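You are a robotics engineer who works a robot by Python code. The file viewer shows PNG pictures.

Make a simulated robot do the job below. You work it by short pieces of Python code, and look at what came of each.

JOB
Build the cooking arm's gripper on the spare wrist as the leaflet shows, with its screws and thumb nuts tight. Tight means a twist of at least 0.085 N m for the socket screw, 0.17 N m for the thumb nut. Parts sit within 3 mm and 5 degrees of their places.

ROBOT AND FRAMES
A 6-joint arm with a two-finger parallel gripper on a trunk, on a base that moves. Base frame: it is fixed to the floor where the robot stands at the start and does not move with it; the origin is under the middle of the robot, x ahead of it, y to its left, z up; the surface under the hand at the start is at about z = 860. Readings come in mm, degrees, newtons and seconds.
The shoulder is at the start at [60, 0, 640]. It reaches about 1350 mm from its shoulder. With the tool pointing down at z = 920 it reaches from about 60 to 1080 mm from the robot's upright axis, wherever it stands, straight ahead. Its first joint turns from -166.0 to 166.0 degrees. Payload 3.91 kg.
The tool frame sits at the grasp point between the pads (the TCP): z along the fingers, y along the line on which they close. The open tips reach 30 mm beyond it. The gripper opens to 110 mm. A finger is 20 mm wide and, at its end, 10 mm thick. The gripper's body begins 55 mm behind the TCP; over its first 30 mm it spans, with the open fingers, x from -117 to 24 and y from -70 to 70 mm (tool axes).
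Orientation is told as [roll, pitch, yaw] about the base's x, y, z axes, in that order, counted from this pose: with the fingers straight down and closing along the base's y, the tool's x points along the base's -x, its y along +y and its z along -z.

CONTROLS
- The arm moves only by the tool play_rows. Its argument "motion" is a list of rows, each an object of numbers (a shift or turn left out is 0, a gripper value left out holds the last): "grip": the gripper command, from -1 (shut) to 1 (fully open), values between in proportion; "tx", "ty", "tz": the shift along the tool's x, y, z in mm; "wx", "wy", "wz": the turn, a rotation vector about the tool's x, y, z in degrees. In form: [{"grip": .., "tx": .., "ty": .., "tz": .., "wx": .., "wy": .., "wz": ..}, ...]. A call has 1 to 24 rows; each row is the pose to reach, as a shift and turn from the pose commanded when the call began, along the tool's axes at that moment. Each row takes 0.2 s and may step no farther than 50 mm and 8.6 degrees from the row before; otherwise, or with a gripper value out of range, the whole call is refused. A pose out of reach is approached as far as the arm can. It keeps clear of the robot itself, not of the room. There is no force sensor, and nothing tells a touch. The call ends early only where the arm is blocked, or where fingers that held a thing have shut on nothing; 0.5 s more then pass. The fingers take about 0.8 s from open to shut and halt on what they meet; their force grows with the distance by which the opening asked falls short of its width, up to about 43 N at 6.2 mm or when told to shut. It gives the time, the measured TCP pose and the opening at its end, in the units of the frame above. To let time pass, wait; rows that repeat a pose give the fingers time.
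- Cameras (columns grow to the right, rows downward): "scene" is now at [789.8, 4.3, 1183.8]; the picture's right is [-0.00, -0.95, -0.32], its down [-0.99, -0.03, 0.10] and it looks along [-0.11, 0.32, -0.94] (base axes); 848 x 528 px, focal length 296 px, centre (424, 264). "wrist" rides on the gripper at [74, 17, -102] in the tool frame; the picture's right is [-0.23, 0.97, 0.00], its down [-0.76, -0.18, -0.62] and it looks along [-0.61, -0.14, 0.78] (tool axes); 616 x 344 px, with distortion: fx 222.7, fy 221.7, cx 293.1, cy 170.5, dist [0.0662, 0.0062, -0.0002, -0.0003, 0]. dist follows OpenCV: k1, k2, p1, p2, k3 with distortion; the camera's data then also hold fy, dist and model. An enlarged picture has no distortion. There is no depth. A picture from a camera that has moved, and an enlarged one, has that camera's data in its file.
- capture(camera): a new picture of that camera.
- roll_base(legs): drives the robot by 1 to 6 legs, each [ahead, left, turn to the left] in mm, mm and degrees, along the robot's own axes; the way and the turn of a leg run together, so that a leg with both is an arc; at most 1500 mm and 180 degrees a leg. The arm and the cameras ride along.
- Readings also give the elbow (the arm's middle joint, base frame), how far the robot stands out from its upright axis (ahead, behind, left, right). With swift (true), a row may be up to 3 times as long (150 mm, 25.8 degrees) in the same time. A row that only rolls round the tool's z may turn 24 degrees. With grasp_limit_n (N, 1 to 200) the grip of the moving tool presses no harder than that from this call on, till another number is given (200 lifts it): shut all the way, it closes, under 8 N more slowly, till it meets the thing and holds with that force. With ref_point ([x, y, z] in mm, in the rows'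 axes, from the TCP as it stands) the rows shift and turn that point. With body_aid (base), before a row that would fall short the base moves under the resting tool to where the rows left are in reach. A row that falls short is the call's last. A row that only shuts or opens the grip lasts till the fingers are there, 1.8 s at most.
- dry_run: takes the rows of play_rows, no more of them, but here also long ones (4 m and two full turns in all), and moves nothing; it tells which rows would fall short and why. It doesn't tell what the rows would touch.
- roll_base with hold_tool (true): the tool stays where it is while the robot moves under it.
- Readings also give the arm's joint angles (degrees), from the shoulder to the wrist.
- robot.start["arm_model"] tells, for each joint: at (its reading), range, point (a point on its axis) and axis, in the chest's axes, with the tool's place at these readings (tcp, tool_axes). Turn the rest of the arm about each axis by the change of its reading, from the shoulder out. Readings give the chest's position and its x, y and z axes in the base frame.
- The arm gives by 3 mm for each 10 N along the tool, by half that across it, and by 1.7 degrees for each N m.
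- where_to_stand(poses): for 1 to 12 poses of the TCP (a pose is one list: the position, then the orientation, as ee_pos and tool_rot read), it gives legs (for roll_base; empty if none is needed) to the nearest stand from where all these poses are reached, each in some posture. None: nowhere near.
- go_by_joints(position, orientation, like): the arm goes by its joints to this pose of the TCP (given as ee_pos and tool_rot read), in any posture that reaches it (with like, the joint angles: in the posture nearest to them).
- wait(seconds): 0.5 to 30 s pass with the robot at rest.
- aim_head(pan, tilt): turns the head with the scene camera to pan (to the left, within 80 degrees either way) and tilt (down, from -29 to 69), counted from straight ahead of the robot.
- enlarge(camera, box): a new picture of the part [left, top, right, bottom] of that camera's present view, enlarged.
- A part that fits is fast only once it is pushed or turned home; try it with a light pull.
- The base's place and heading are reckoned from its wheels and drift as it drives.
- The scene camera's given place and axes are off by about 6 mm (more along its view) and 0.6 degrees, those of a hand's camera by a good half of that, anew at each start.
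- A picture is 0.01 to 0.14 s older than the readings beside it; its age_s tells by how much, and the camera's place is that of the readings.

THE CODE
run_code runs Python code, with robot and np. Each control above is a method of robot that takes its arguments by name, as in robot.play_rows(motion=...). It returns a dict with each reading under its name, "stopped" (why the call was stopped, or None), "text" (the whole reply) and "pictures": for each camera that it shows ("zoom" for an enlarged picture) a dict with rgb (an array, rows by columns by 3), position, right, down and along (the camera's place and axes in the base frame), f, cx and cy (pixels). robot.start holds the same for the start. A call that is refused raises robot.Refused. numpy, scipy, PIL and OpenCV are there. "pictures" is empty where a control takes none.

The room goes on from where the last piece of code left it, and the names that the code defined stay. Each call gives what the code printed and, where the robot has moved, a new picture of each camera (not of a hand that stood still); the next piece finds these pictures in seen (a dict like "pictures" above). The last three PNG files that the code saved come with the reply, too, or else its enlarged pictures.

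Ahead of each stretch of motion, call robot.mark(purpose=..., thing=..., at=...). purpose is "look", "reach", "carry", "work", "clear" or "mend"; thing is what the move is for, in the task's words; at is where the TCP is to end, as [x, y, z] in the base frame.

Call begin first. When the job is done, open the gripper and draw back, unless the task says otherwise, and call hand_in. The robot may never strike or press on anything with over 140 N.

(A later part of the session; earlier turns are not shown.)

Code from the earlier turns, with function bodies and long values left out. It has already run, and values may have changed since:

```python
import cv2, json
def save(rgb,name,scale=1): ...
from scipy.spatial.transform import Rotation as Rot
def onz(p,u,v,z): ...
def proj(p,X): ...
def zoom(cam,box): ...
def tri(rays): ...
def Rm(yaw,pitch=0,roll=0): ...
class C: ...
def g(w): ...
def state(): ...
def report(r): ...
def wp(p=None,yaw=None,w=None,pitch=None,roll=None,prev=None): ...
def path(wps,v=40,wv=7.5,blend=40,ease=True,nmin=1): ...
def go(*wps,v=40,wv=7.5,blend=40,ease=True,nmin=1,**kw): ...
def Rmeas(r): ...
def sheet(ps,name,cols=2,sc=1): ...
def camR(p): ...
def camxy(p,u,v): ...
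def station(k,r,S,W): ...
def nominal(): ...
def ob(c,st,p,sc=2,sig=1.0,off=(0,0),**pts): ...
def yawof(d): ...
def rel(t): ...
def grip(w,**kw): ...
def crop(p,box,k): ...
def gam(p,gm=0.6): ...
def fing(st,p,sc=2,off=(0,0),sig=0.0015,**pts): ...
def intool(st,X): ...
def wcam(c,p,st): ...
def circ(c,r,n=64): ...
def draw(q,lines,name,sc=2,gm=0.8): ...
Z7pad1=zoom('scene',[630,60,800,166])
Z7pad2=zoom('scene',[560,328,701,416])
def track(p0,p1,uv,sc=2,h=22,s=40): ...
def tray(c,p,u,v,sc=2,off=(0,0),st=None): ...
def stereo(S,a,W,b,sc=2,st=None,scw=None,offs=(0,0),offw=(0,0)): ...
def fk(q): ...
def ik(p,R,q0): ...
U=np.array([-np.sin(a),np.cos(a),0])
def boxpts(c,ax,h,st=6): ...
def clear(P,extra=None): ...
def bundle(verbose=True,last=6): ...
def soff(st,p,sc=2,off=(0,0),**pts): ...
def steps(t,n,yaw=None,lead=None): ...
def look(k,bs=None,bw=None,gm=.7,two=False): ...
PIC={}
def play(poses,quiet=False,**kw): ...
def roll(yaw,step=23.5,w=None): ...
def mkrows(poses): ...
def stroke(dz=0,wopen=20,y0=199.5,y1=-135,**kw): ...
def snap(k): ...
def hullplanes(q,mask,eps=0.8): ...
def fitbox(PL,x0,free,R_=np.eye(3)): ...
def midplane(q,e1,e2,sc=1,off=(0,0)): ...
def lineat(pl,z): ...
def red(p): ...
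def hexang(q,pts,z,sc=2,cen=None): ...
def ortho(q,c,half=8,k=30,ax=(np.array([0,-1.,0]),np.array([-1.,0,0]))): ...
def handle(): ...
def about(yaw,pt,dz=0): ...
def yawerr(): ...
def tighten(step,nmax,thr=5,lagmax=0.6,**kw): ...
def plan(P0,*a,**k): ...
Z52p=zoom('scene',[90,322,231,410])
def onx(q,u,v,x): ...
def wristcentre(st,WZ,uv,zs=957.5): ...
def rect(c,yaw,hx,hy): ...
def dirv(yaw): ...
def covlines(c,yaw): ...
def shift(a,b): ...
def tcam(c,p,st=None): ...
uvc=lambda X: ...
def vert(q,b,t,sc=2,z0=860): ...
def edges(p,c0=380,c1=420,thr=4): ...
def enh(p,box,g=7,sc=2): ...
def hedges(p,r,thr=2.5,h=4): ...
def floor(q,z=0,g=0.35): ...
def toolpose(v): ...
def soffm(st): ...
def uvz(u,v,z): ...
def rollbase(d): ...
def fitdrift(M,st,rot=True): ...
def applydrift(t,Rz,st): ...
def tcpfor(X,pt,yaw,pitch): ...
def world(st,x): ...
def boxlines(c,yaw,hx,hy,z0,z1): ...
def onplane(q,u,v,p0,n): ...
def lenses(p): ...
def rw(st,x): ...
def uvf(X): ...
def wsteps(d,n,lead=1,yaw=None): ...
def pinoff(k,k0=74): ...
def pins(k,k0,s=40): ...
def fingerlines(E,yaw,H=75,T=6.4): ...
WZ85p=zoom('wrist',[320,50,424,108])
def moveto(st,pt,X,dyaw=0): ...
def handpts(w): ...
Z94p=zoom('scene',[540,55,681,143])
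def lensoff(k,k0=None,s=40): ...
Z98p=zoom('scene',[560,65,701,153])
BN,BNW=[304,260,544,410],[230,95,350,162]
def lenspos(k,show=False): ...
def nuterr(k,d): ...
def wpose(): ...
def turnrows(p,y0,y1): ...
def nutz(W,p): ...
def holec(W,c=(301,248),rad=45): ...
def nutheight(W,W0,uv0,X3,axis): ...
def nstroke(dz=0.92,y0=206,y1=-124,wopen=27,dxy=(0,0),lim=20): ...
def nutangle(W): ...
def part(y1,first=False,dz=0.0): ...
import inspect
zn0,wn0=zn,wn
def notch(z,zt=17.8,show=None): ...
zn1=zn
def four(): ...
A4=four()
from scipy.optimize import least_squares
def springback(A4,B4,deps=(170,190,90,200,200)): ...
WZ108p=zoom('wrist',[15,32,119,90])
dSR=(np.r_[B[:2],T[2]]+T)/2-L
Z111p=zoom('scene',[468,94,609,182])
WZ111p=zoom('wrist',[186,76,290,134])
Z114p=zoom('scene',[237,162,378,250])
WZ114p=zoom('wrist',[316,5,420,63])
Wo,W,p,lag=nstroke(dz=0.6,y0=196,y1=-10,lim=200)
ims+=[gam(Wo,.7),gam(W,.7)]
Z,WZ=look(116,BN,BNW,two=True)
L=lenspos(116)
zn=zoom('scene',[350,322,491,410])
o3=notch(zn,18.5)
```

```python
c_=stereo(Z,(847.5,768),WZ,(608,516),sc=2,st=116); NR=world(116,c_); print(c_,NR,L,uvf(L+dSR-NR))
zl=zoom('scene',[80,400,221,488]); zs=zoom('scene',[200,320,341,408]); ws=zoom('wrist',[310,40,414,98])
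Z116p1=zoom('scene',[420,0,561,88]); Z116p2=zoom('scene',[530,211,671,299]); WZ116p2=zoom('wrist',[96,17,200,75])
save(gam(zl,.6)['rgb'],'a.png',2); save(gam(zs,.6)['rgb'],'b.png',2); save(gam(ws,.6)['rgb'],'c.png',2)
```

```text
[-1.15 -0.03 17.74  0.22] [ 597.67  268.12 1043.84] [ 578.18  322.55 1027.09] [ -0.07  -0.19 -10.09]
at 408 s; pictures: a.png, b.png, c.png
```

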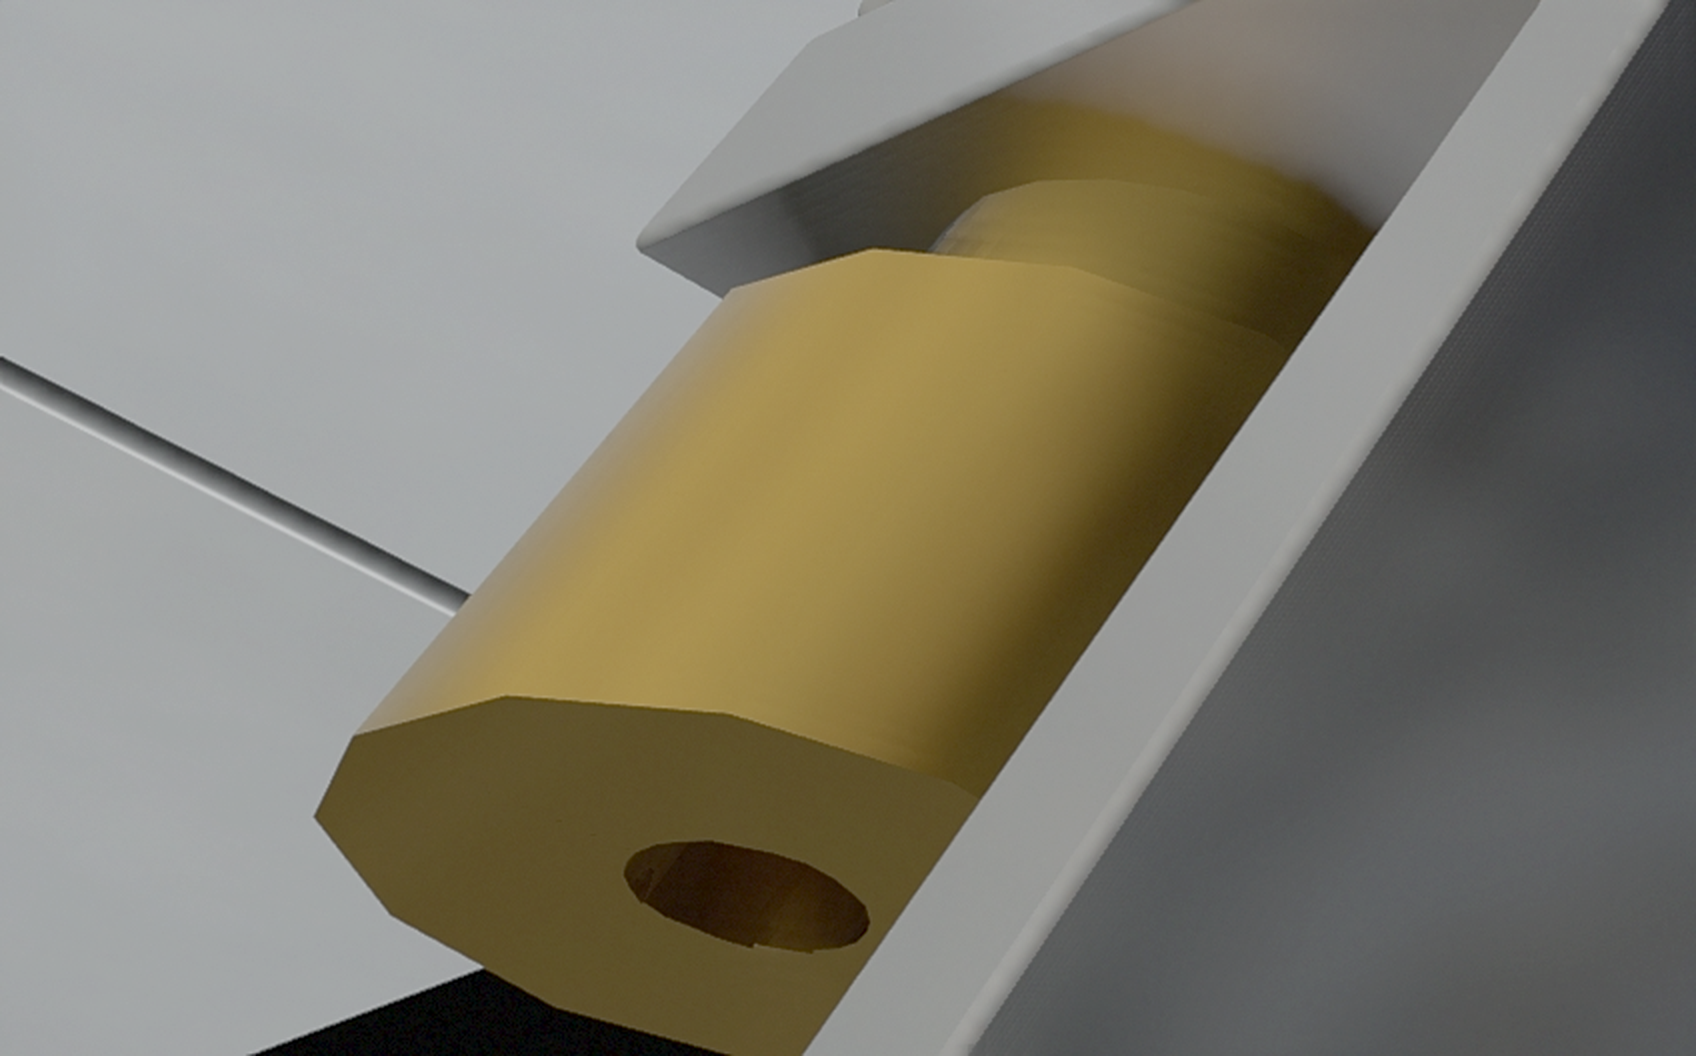

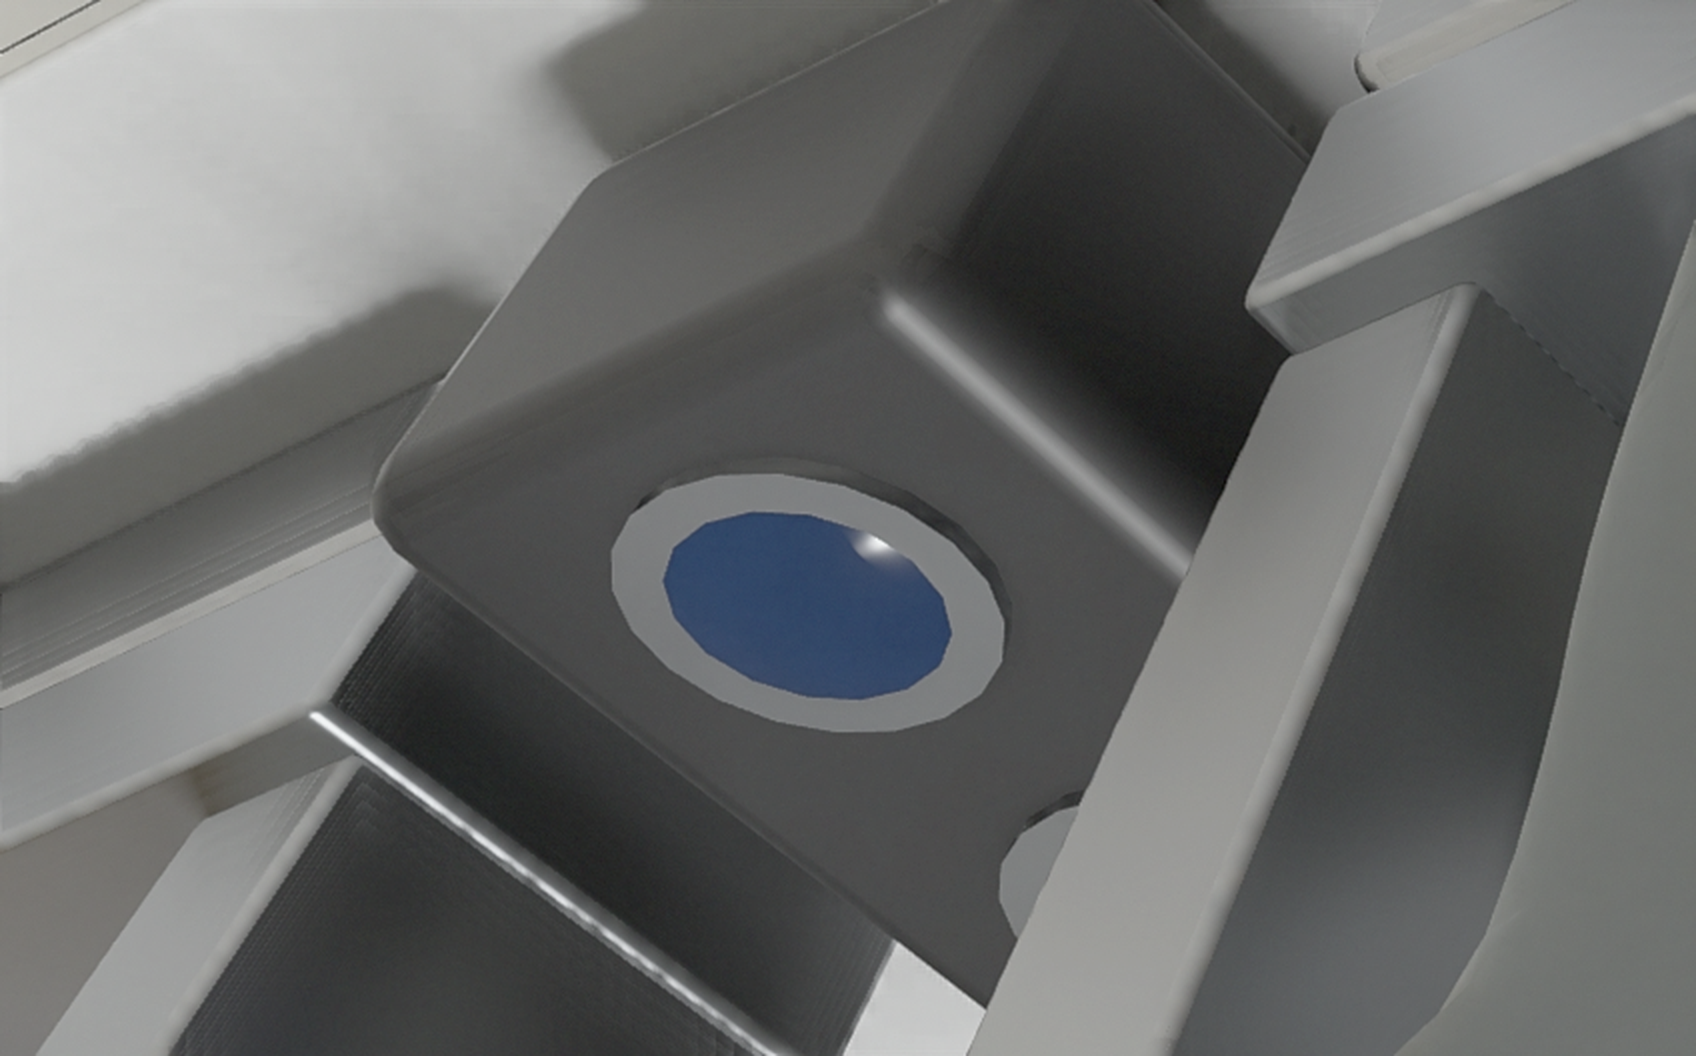

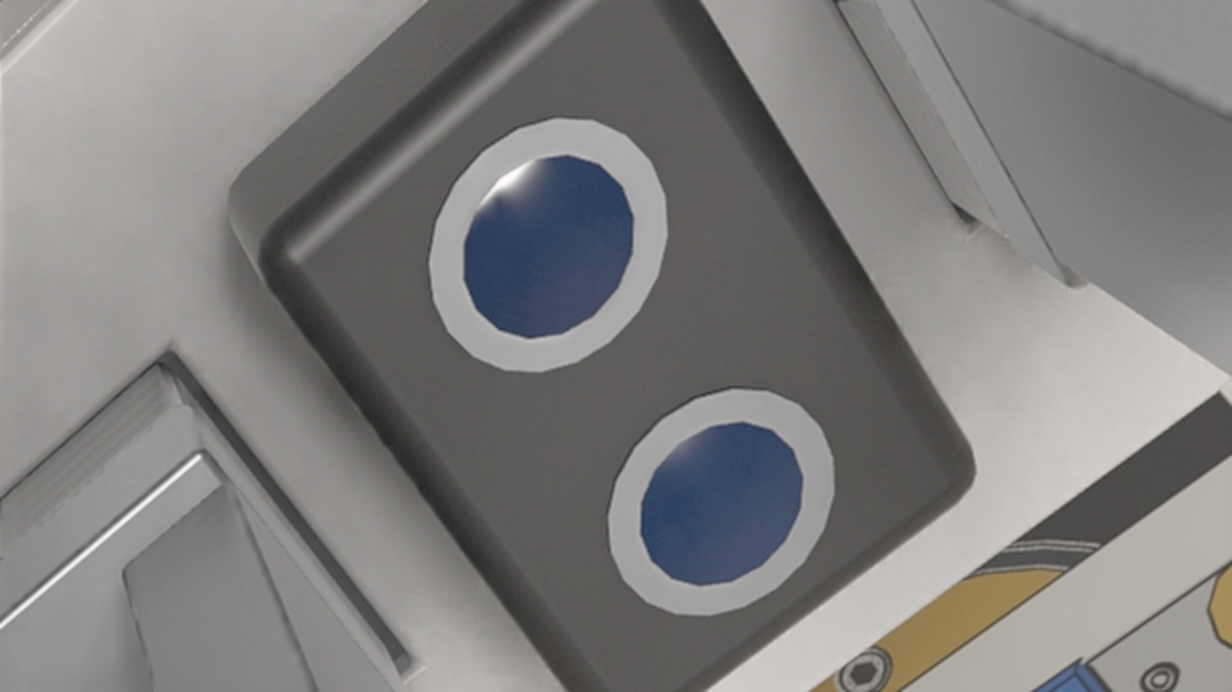

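```python
def nutang2(z,W=None):
    # 12-gon phase (deg, counter-clockwise from above, of a flat's normal from the hand's yaw direction)
    q=tcam('s',z); best=(-1,)
    o=ortho(q,np.array([-1,0,18.]),half=15,k=16,ax=(np.array([0,-1.,0]),np.array([1.,0,0])))['rgb'].astype(np.float32)
    G=cv2.GaussianBlur(o[...,1],(0,0),1.0); m=np.zeros_like(G,bool); m[150:330,150:330]=True
    thr=0.55*np.median(G[m]); n_,lab,stt,cen=cv2.connectedComponentsWithStats(cv2.morphologyEx(((G<thr)&m).astype(np.uint8),cv2.MORPH_CLOSE,np.ones((31,31),np.uint8))); i=1+stt[1:,4].argmax(); c=cen[i]
    g_=cv2.GaussianBlur(np.log(o.sum(2)+10),(0,0),1); gy,gx=np.gradient(g_)
    for a0 in np.arange(-15,15,.25):
        s_=0
        for k in (-1,0,1,5,6,7):
            an=np.radians(a0+30*k); n=np.array([-np.sin(an),-np.cos(an)]); t=np.array([-n[1],n[0]])
            Pp=(c+16*(np.arange(10.4,12,.05)[:,None,None]*n+np.linspace(-2.6,2.6,15)[None,:,None]*t)).astype(np.float32)
            s_+=min(3,abs((cv2.remap(gx,Pp[...,0],Pp[...,1],1)*n[0]+cv2.remap(gy,Pp[...,0],Pp[...,1],1)*n[1]).sum(1)).max())
        best=max(best,(s_,a0))
    return best[1]
BZ=[348,322,489,410]
print('left earlier',nutang2(zn0),nutang2(zn1)); a_=nutang2(zn); print('now',a_,(a_+C.e[0])%30)
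robot.mark(purpose='work',thing='right thumb nut',at=[float(x) for x in C.p]); os_=[gam(dict(rgb=o3),.5)['rgb']]
for y in (-22,-34,-46):
    play([wp(yaw=y)],quiet=True); p,lag,W=wpose(); z_=zoom('scene',BZ); a_=nutang2(z_); j=C.last['joint angles']
    print(y,'lag',round(lag,2),'jlag',round(-j[0]+.1-j[-1]-y,2),'grip',C.last['grip_width'],'nut in hand',a_,'world mod 30',(a_+y)%30); os_.append(gam(dict(rgb=notch(z_,18)),.5)['rgb'])
save(np.hstack(os_),'a.png',1)
```

```text
left earlier 6.75 10.75
now -1.5 18.5
-22 lag 1.0 jlag 0.7 grip 21.6 nut in hand 12.0 world mod 30 20.0
-34 lag 0.61 jlag 0.2 grip 21.5 nut in hand -4.75 world mod 30 21.25
-46 lag 0.53 jlag 0.1 grip 20.5 nut in hand 6.75 world mod 30 20.75
at 410 s; pictures: scene, wrist
```

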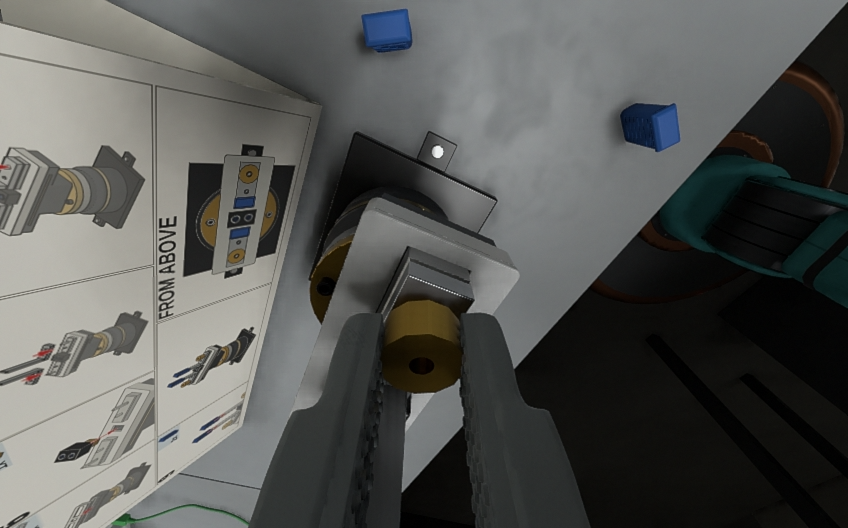

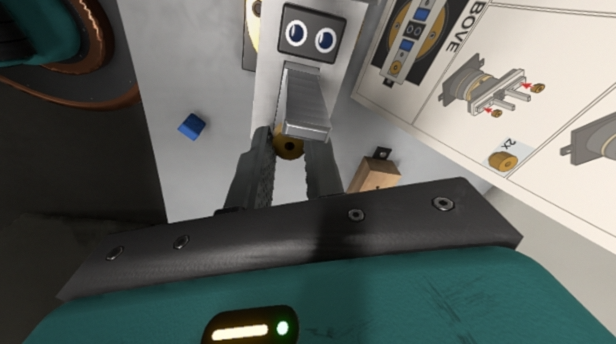

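```python
save(np.vstack([np.hstack(os_[:2]),np.hstack(os_[2:])]),'a.png',1)
S,W=snap(117); Z117p1=zoom('scene',[316,0,457,88]); Z117p2=zoom('scene',[580,83,721,171]); WZ117p2=zoom('wrist',[140,97,244,155])
save(gam(A4[2][1],.7)['rgb'],'b.png',2); save(gam(A4[4][1],.7)['rgb'],'c.png',2)
```

```text
st 117 pose [ 595.44  269.93 1061.97] pose-cmd [-4.94  3.15  2.6 ] rot-cmd [ 0.   -0.06  0.52] joints [-30.8, 0.1, 0.0, 90.9, 0.0, 88.8, 76.8]
at 410 s; pictures: a.png, b.png, c.png
```

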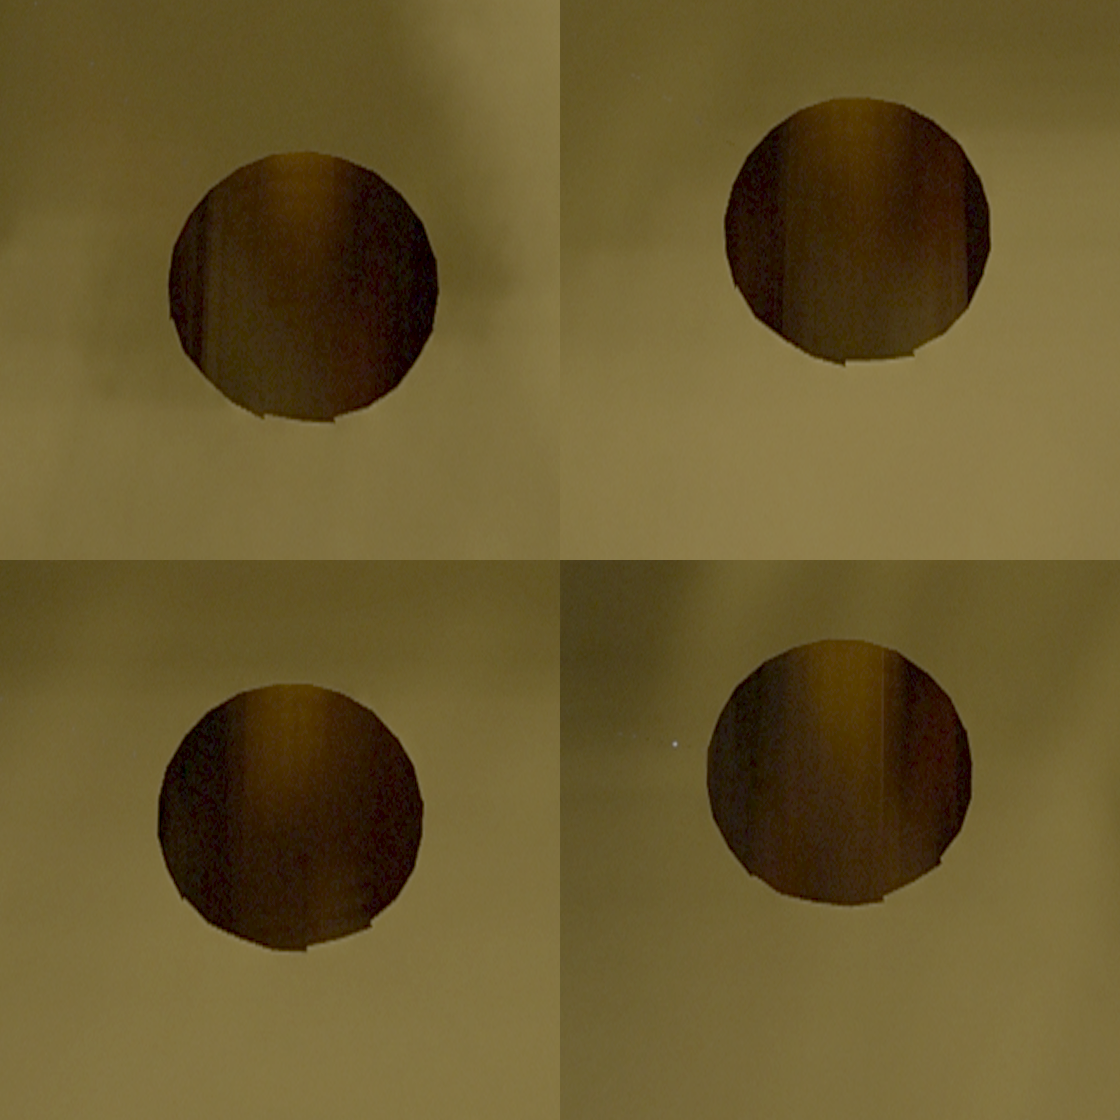

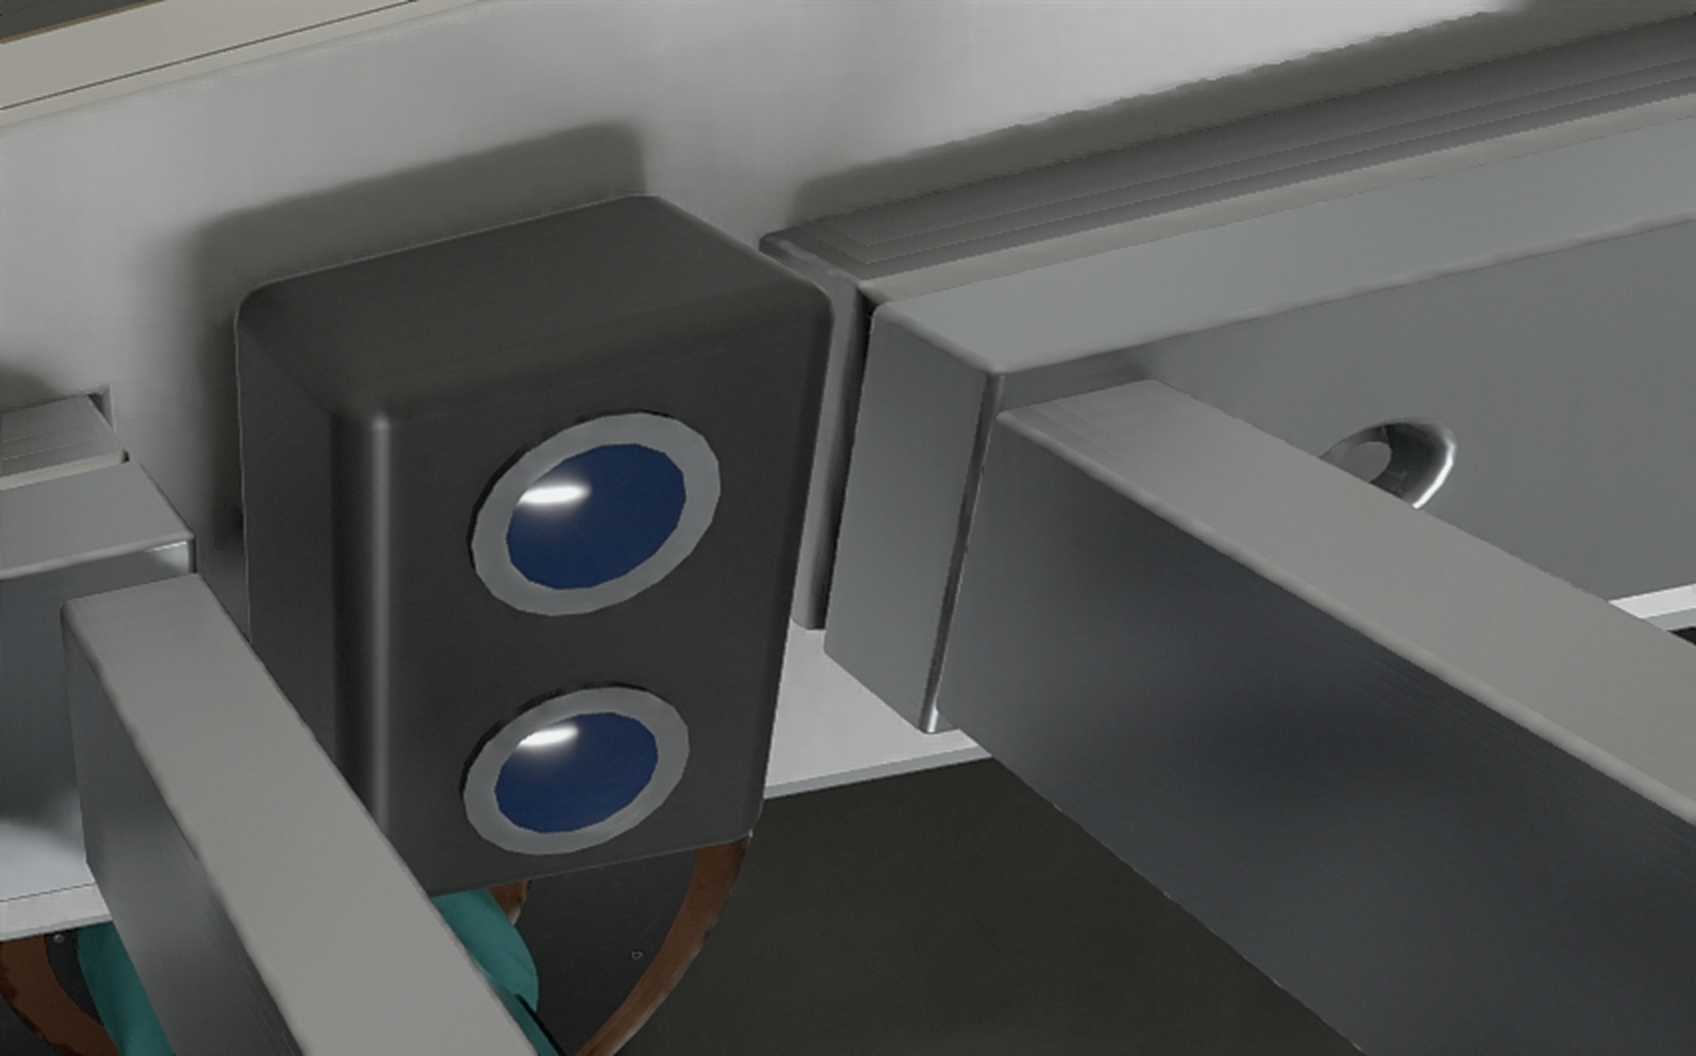

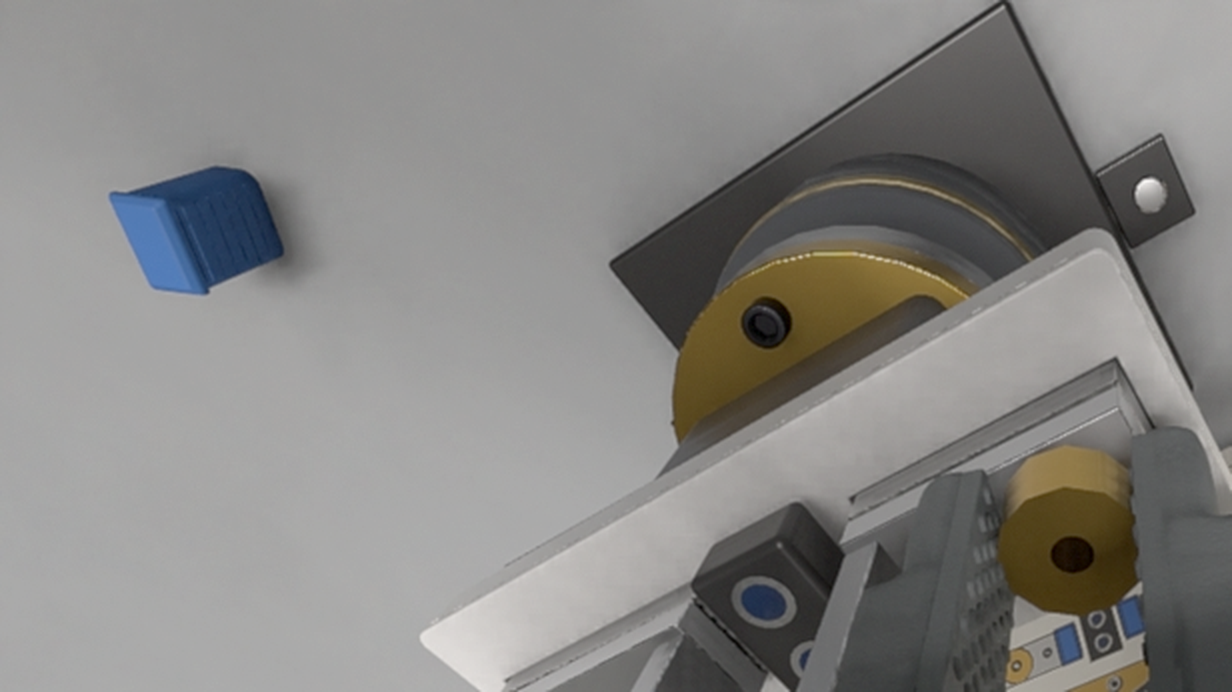

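```python
from scipy.spatial import ConvexHull
def bluehull(z):
    a=z['rgb'].astype(np.float32); a=cv2.GaussianBlur(a,(0,0),.8); m=((a[...,2]+2)/(a[...,0]+2)>1.6)&(a[...,2]>12)
    n_,lab,stt,cen=cv2.connectedComponentsWithStats(cv2.morphologyEx(m.astype(np.uint8),cv2.MORPH_CLOSE,np.ones((7,7),np.uint8))); i=1+stt[1:,4].argmax(); yy,xx=np.nonzero(lab==i); P_=np.c_[xx,yy]+.5; return P_[ConvexHull(P_).vertices]
DIRS=np.array([[np.cos(t),np.sin(t)] for t in np.linspace(0,2*np.pi,72,endpoint=False)])
def rrect(a,b,r): return np.array([[sx*(a/2-r)+r*np.cos(t)*sx,sy*(b/2-r)+r*np.sin(t)*sy] for sx in (1,-1) for sy in (1,-1) for t in np.linspace(0,np.pi/2,5)])
def padpts(x,y,z0,yaw,sh):
    a,b,r,A,B,h,hc=sh; L_=[np.c_[rrect(a,b,r),np.zeros(20)],np.c_[rrect(A,B,1.5),np.full(20,h-hc)],np.c_[rrect(A-2,B-2,1),np.full(20,h)]]
    return np.vstack(L_)@Rot.from_euler('z',yaw,degrees=True).as_matrix().T+[x,y,z0]
V1=[('s',Z111p,111),('s',Z114p,114),('w',WZ114p,114),('s',Z116p1,116),('s',Z117p1,117)]
V2=[('w',WZ108p,108),('w',WZ111p,111),('s',Z116p2,116),('w',WZ116p2,116),('s',Z117p2,117),('w',WZ117p2,117)]
OB=[[(wcam(c,z,k),(bluehull(z)@DIRS.T).max(0)) for c,z,k in Vv] for Vv in (V1,V2)]
def res(v): return np.concatenate([(proj(q,padpts(*v[4*i:4*i+4],v[8:]))@DIRS.T).max(0)-s_ for i in (0,1) for q,s_ in OB[i]])
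best=None
for y1 in (20,80,140):
  for y2 in (20,80,140):
    s=least_squares(res,[676,217,860,y1,525,131,860,y2,30,18,4,32,20,42,3],loss='soft_l1')
    if best is None or s.cost<best.cost: best=s
print(best.x.round(2),np.abs(best.fun).mean()); PADF=best.x
sheet([gam(z,.7) for c,z,k in V1[1:2]+V1[3:]+V2[2:3]],'a.png')
```

```text
[674.1  218.14 860.47  49.53 517.83 136.13 863.49 164.17  25.04  13.86   4.25  24.95  14.21  34.95   1.18] 69.20538278412472
a.png cell 900 600
at 410 s; pictures: a.png
```

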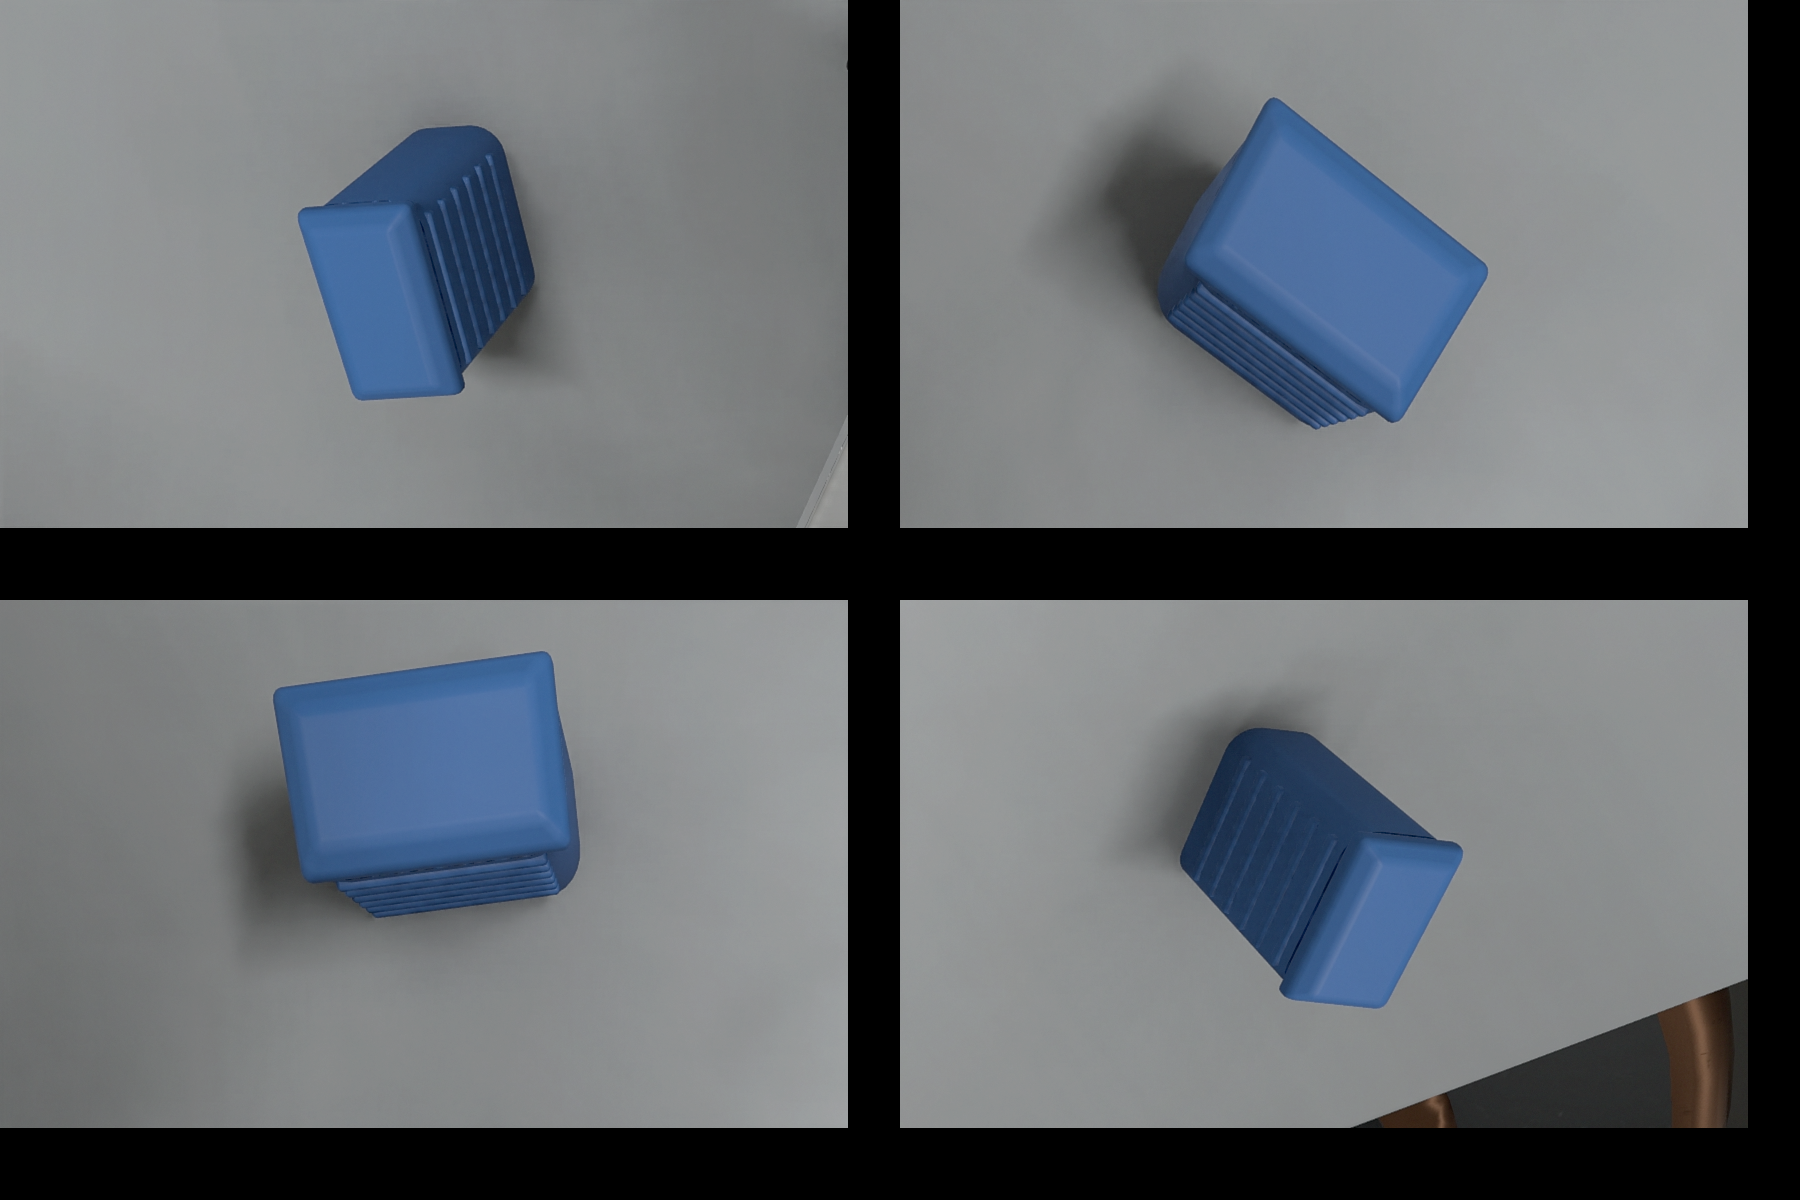

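```python
print(np.abs(best.fun).reshape(-1,72).mean(1).round(1))
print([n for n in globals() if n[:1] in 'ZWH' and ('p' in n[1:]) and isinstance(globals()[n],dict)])
Zl=zoom('scene',[140,290,290,450]); Wl=zoom('wrist',[350,0,500,110])
sheet([gam(z,.7) for z in (Z94p,Z98p,WZ85p,Z52p,Z7pad1,Z7pad2)],'a.png'); save(gam(Zl,.8)['rgb'],'b.png',2)
```

```text
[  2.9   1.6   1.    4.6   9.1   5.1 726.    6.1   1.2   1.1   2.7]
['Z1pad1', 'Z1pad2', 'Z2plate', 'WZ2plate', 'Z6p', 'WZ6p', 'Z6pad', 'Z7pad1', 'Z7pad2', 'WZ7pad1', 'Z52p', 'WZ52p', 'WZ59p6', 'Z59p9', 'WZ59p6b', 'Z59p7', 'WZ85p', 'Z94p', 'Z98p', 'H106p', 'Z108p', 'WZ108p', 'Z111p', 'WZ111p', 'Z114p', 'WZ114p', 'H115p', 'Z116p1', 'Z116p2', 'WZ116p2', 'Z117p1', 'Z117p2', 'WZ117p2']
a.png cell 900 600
at 410 s; pictures: a.png, b.png
```

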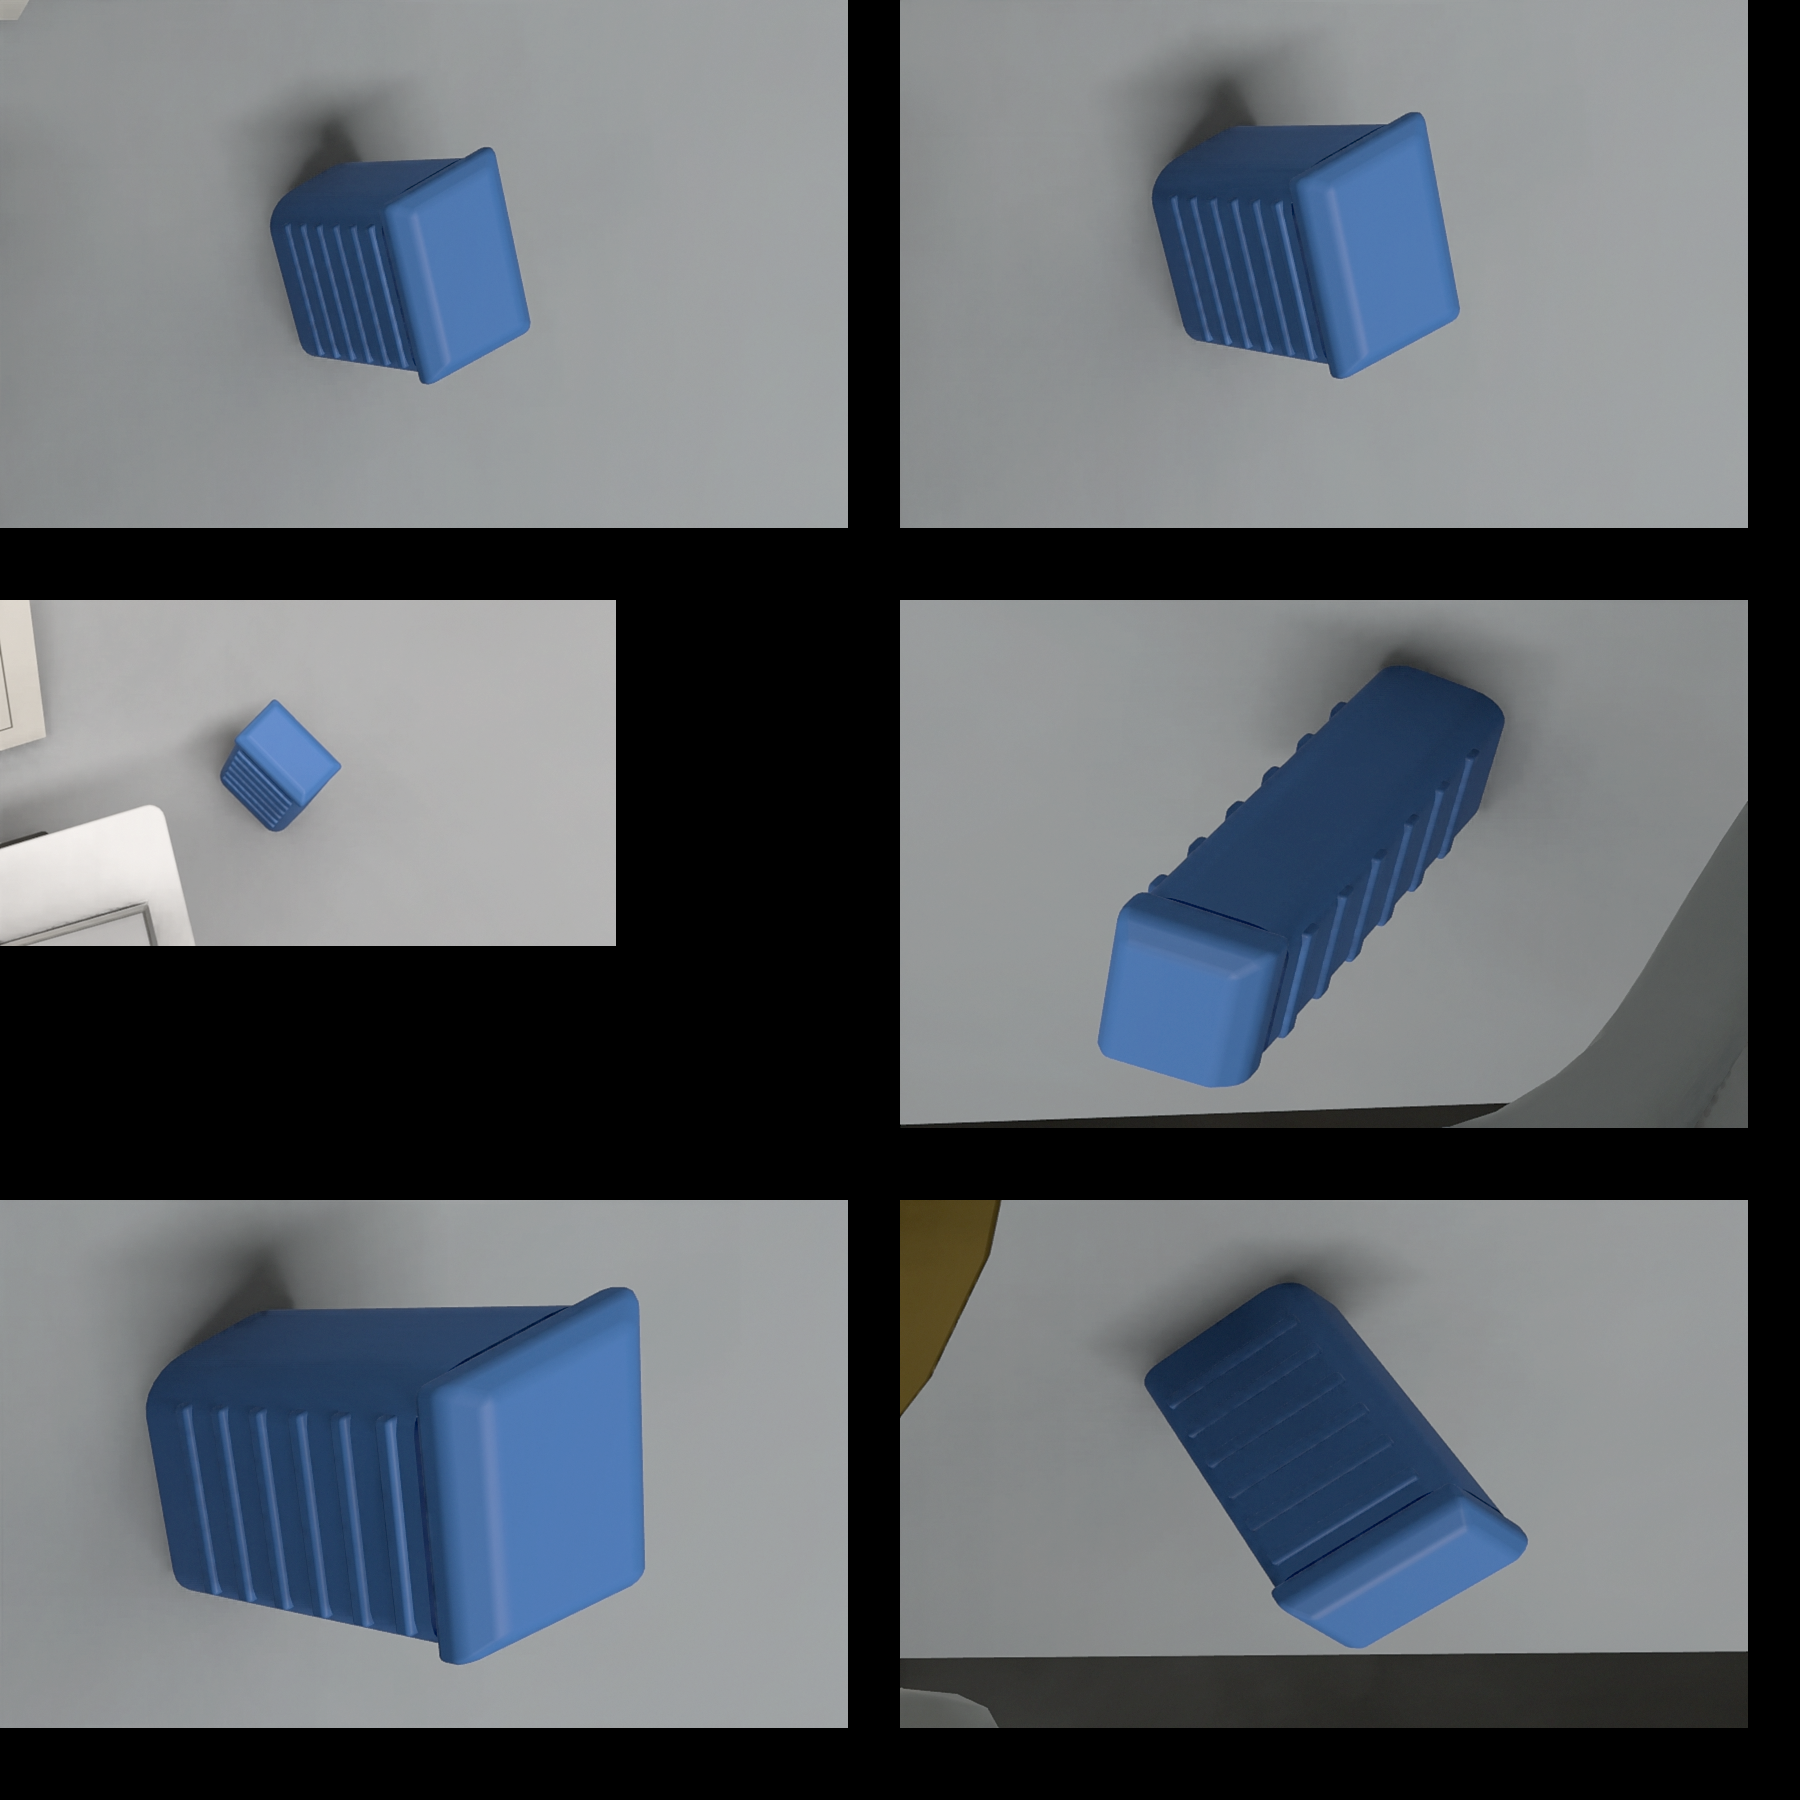

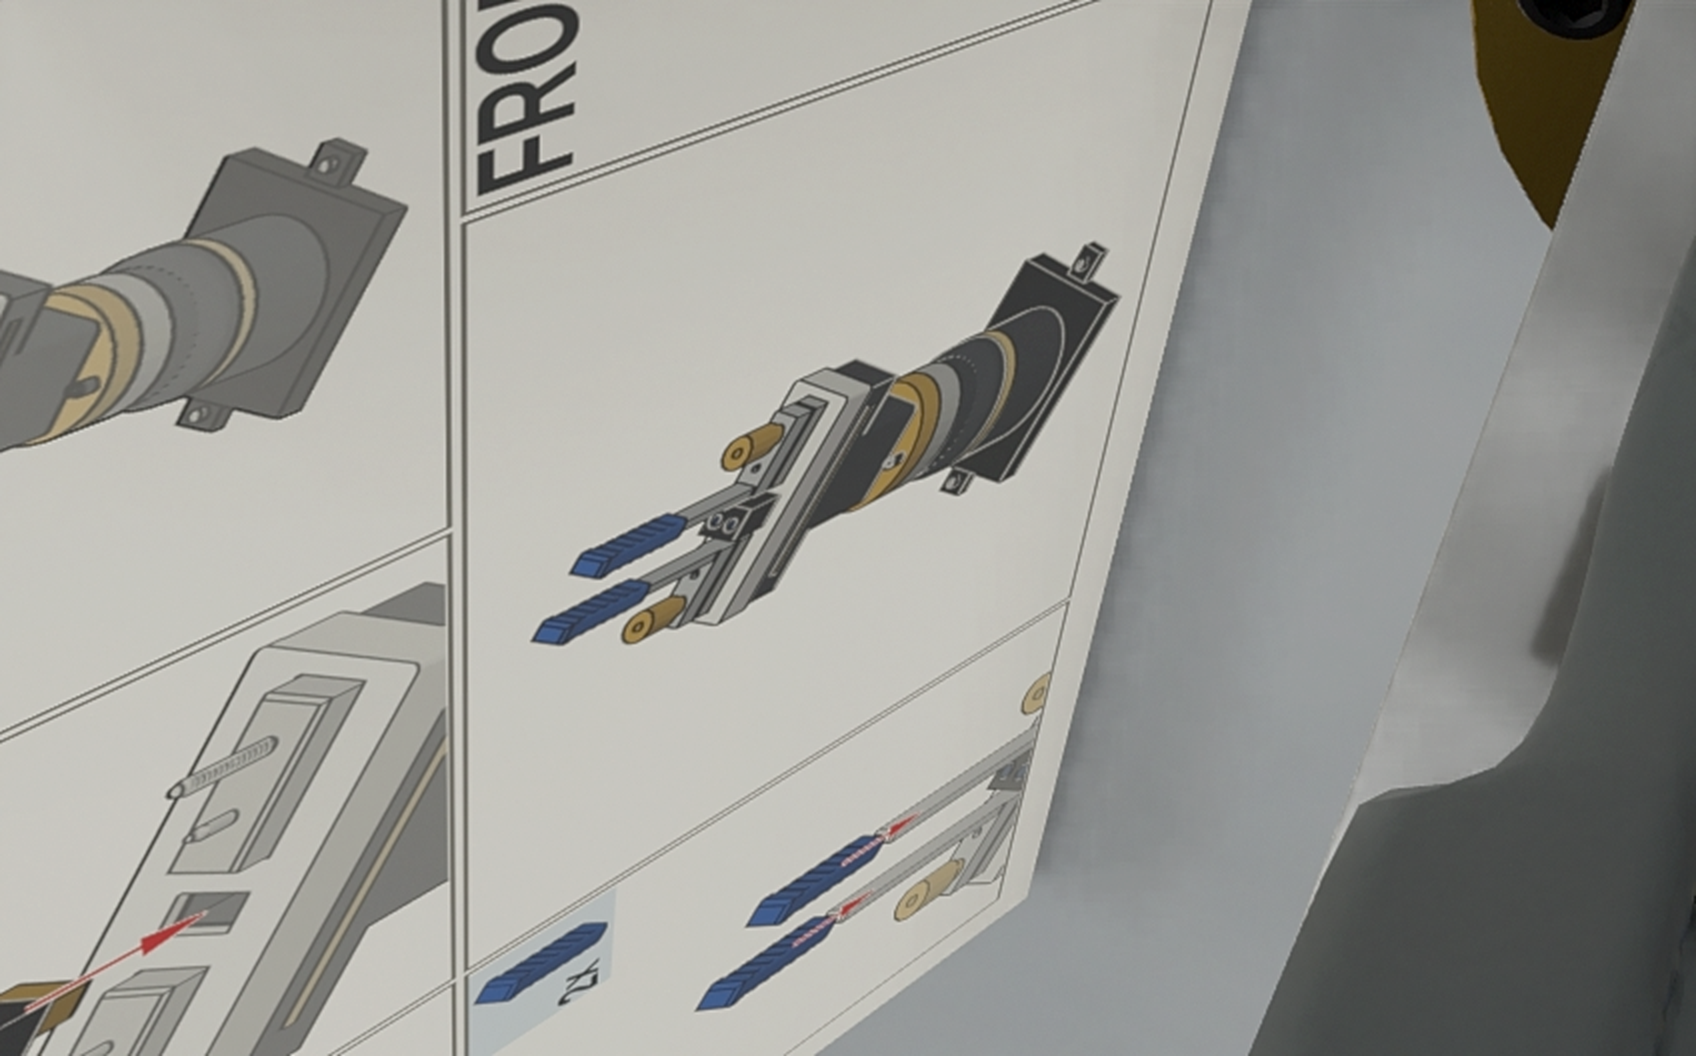

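```python
V1=[('s',Z111p,111),('w',WZ111p,111),('s',Z114p,114),('w',WZ114p,114),('s',Z116p1,116),('s',Z117p1,117),('s',Z94p,94),('s',Z98p,98),('s',Z7pad1,7)]
V2=[('w',WZ108p,108),('s',Z116p2,116),('w',WZ116p2,116),('s',Z117p2,117),('w',WZ117p2,117),('s',Z7pad2,7)]
OB=[[(wcam(c,z,k),(bluehull(z)@DIRS.T).max(0)) for c,z,k in Vv] for Vv in (V1,V2)]
best=least_squares(res,PADF,loss='soft_l1',f_scale=3); PADF=best.x; print(PADF.round(2),np.abs(best.fun).reshape(-1,72).mean(1).round(1))
q=wcam('s',PIC[114][0],114); qw=wcam('w',PIC[111][1],111)
blk=[onz(q,*uv,860) for uv in ((72,195),(252,262))]; print(blk)
for zt in (890,900,910): print(zt,[onz(q,*uv,zt).round() for uv in ((17,211),(232,286),(224,324),(24,252))])
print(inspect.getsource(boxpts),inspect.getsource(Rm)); print(Rm(0,30)[:,2])
```

```text
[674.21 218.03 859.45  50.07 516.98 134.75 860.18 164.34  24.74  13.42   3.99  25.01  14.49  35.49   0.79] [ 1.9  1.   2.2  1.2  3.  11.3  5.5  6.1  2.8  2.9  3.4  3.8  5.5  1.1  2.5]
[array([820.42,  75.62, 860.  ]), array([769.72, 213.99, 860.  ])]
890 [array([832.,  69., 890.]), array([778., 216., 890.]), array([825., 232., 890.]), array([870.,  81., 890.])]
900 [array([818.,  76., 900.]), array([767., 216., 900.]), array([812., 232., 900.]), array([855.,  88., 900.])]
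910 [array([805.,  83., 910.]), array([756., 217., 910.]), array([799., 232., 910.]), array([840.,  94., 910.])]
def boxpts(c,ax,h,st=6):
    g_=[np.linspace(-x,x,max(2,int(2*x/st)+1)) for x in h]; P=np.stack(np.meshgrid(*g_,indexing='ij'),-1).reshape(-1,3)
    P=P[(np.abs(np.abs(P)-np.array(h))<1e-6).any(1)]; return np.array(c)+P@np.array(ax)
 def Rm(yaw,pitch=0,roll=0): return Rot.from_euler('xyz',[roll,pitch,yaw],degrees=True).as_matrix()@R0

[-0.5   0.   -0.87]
at 410 s; pictures: none, as the robot has not moved
```

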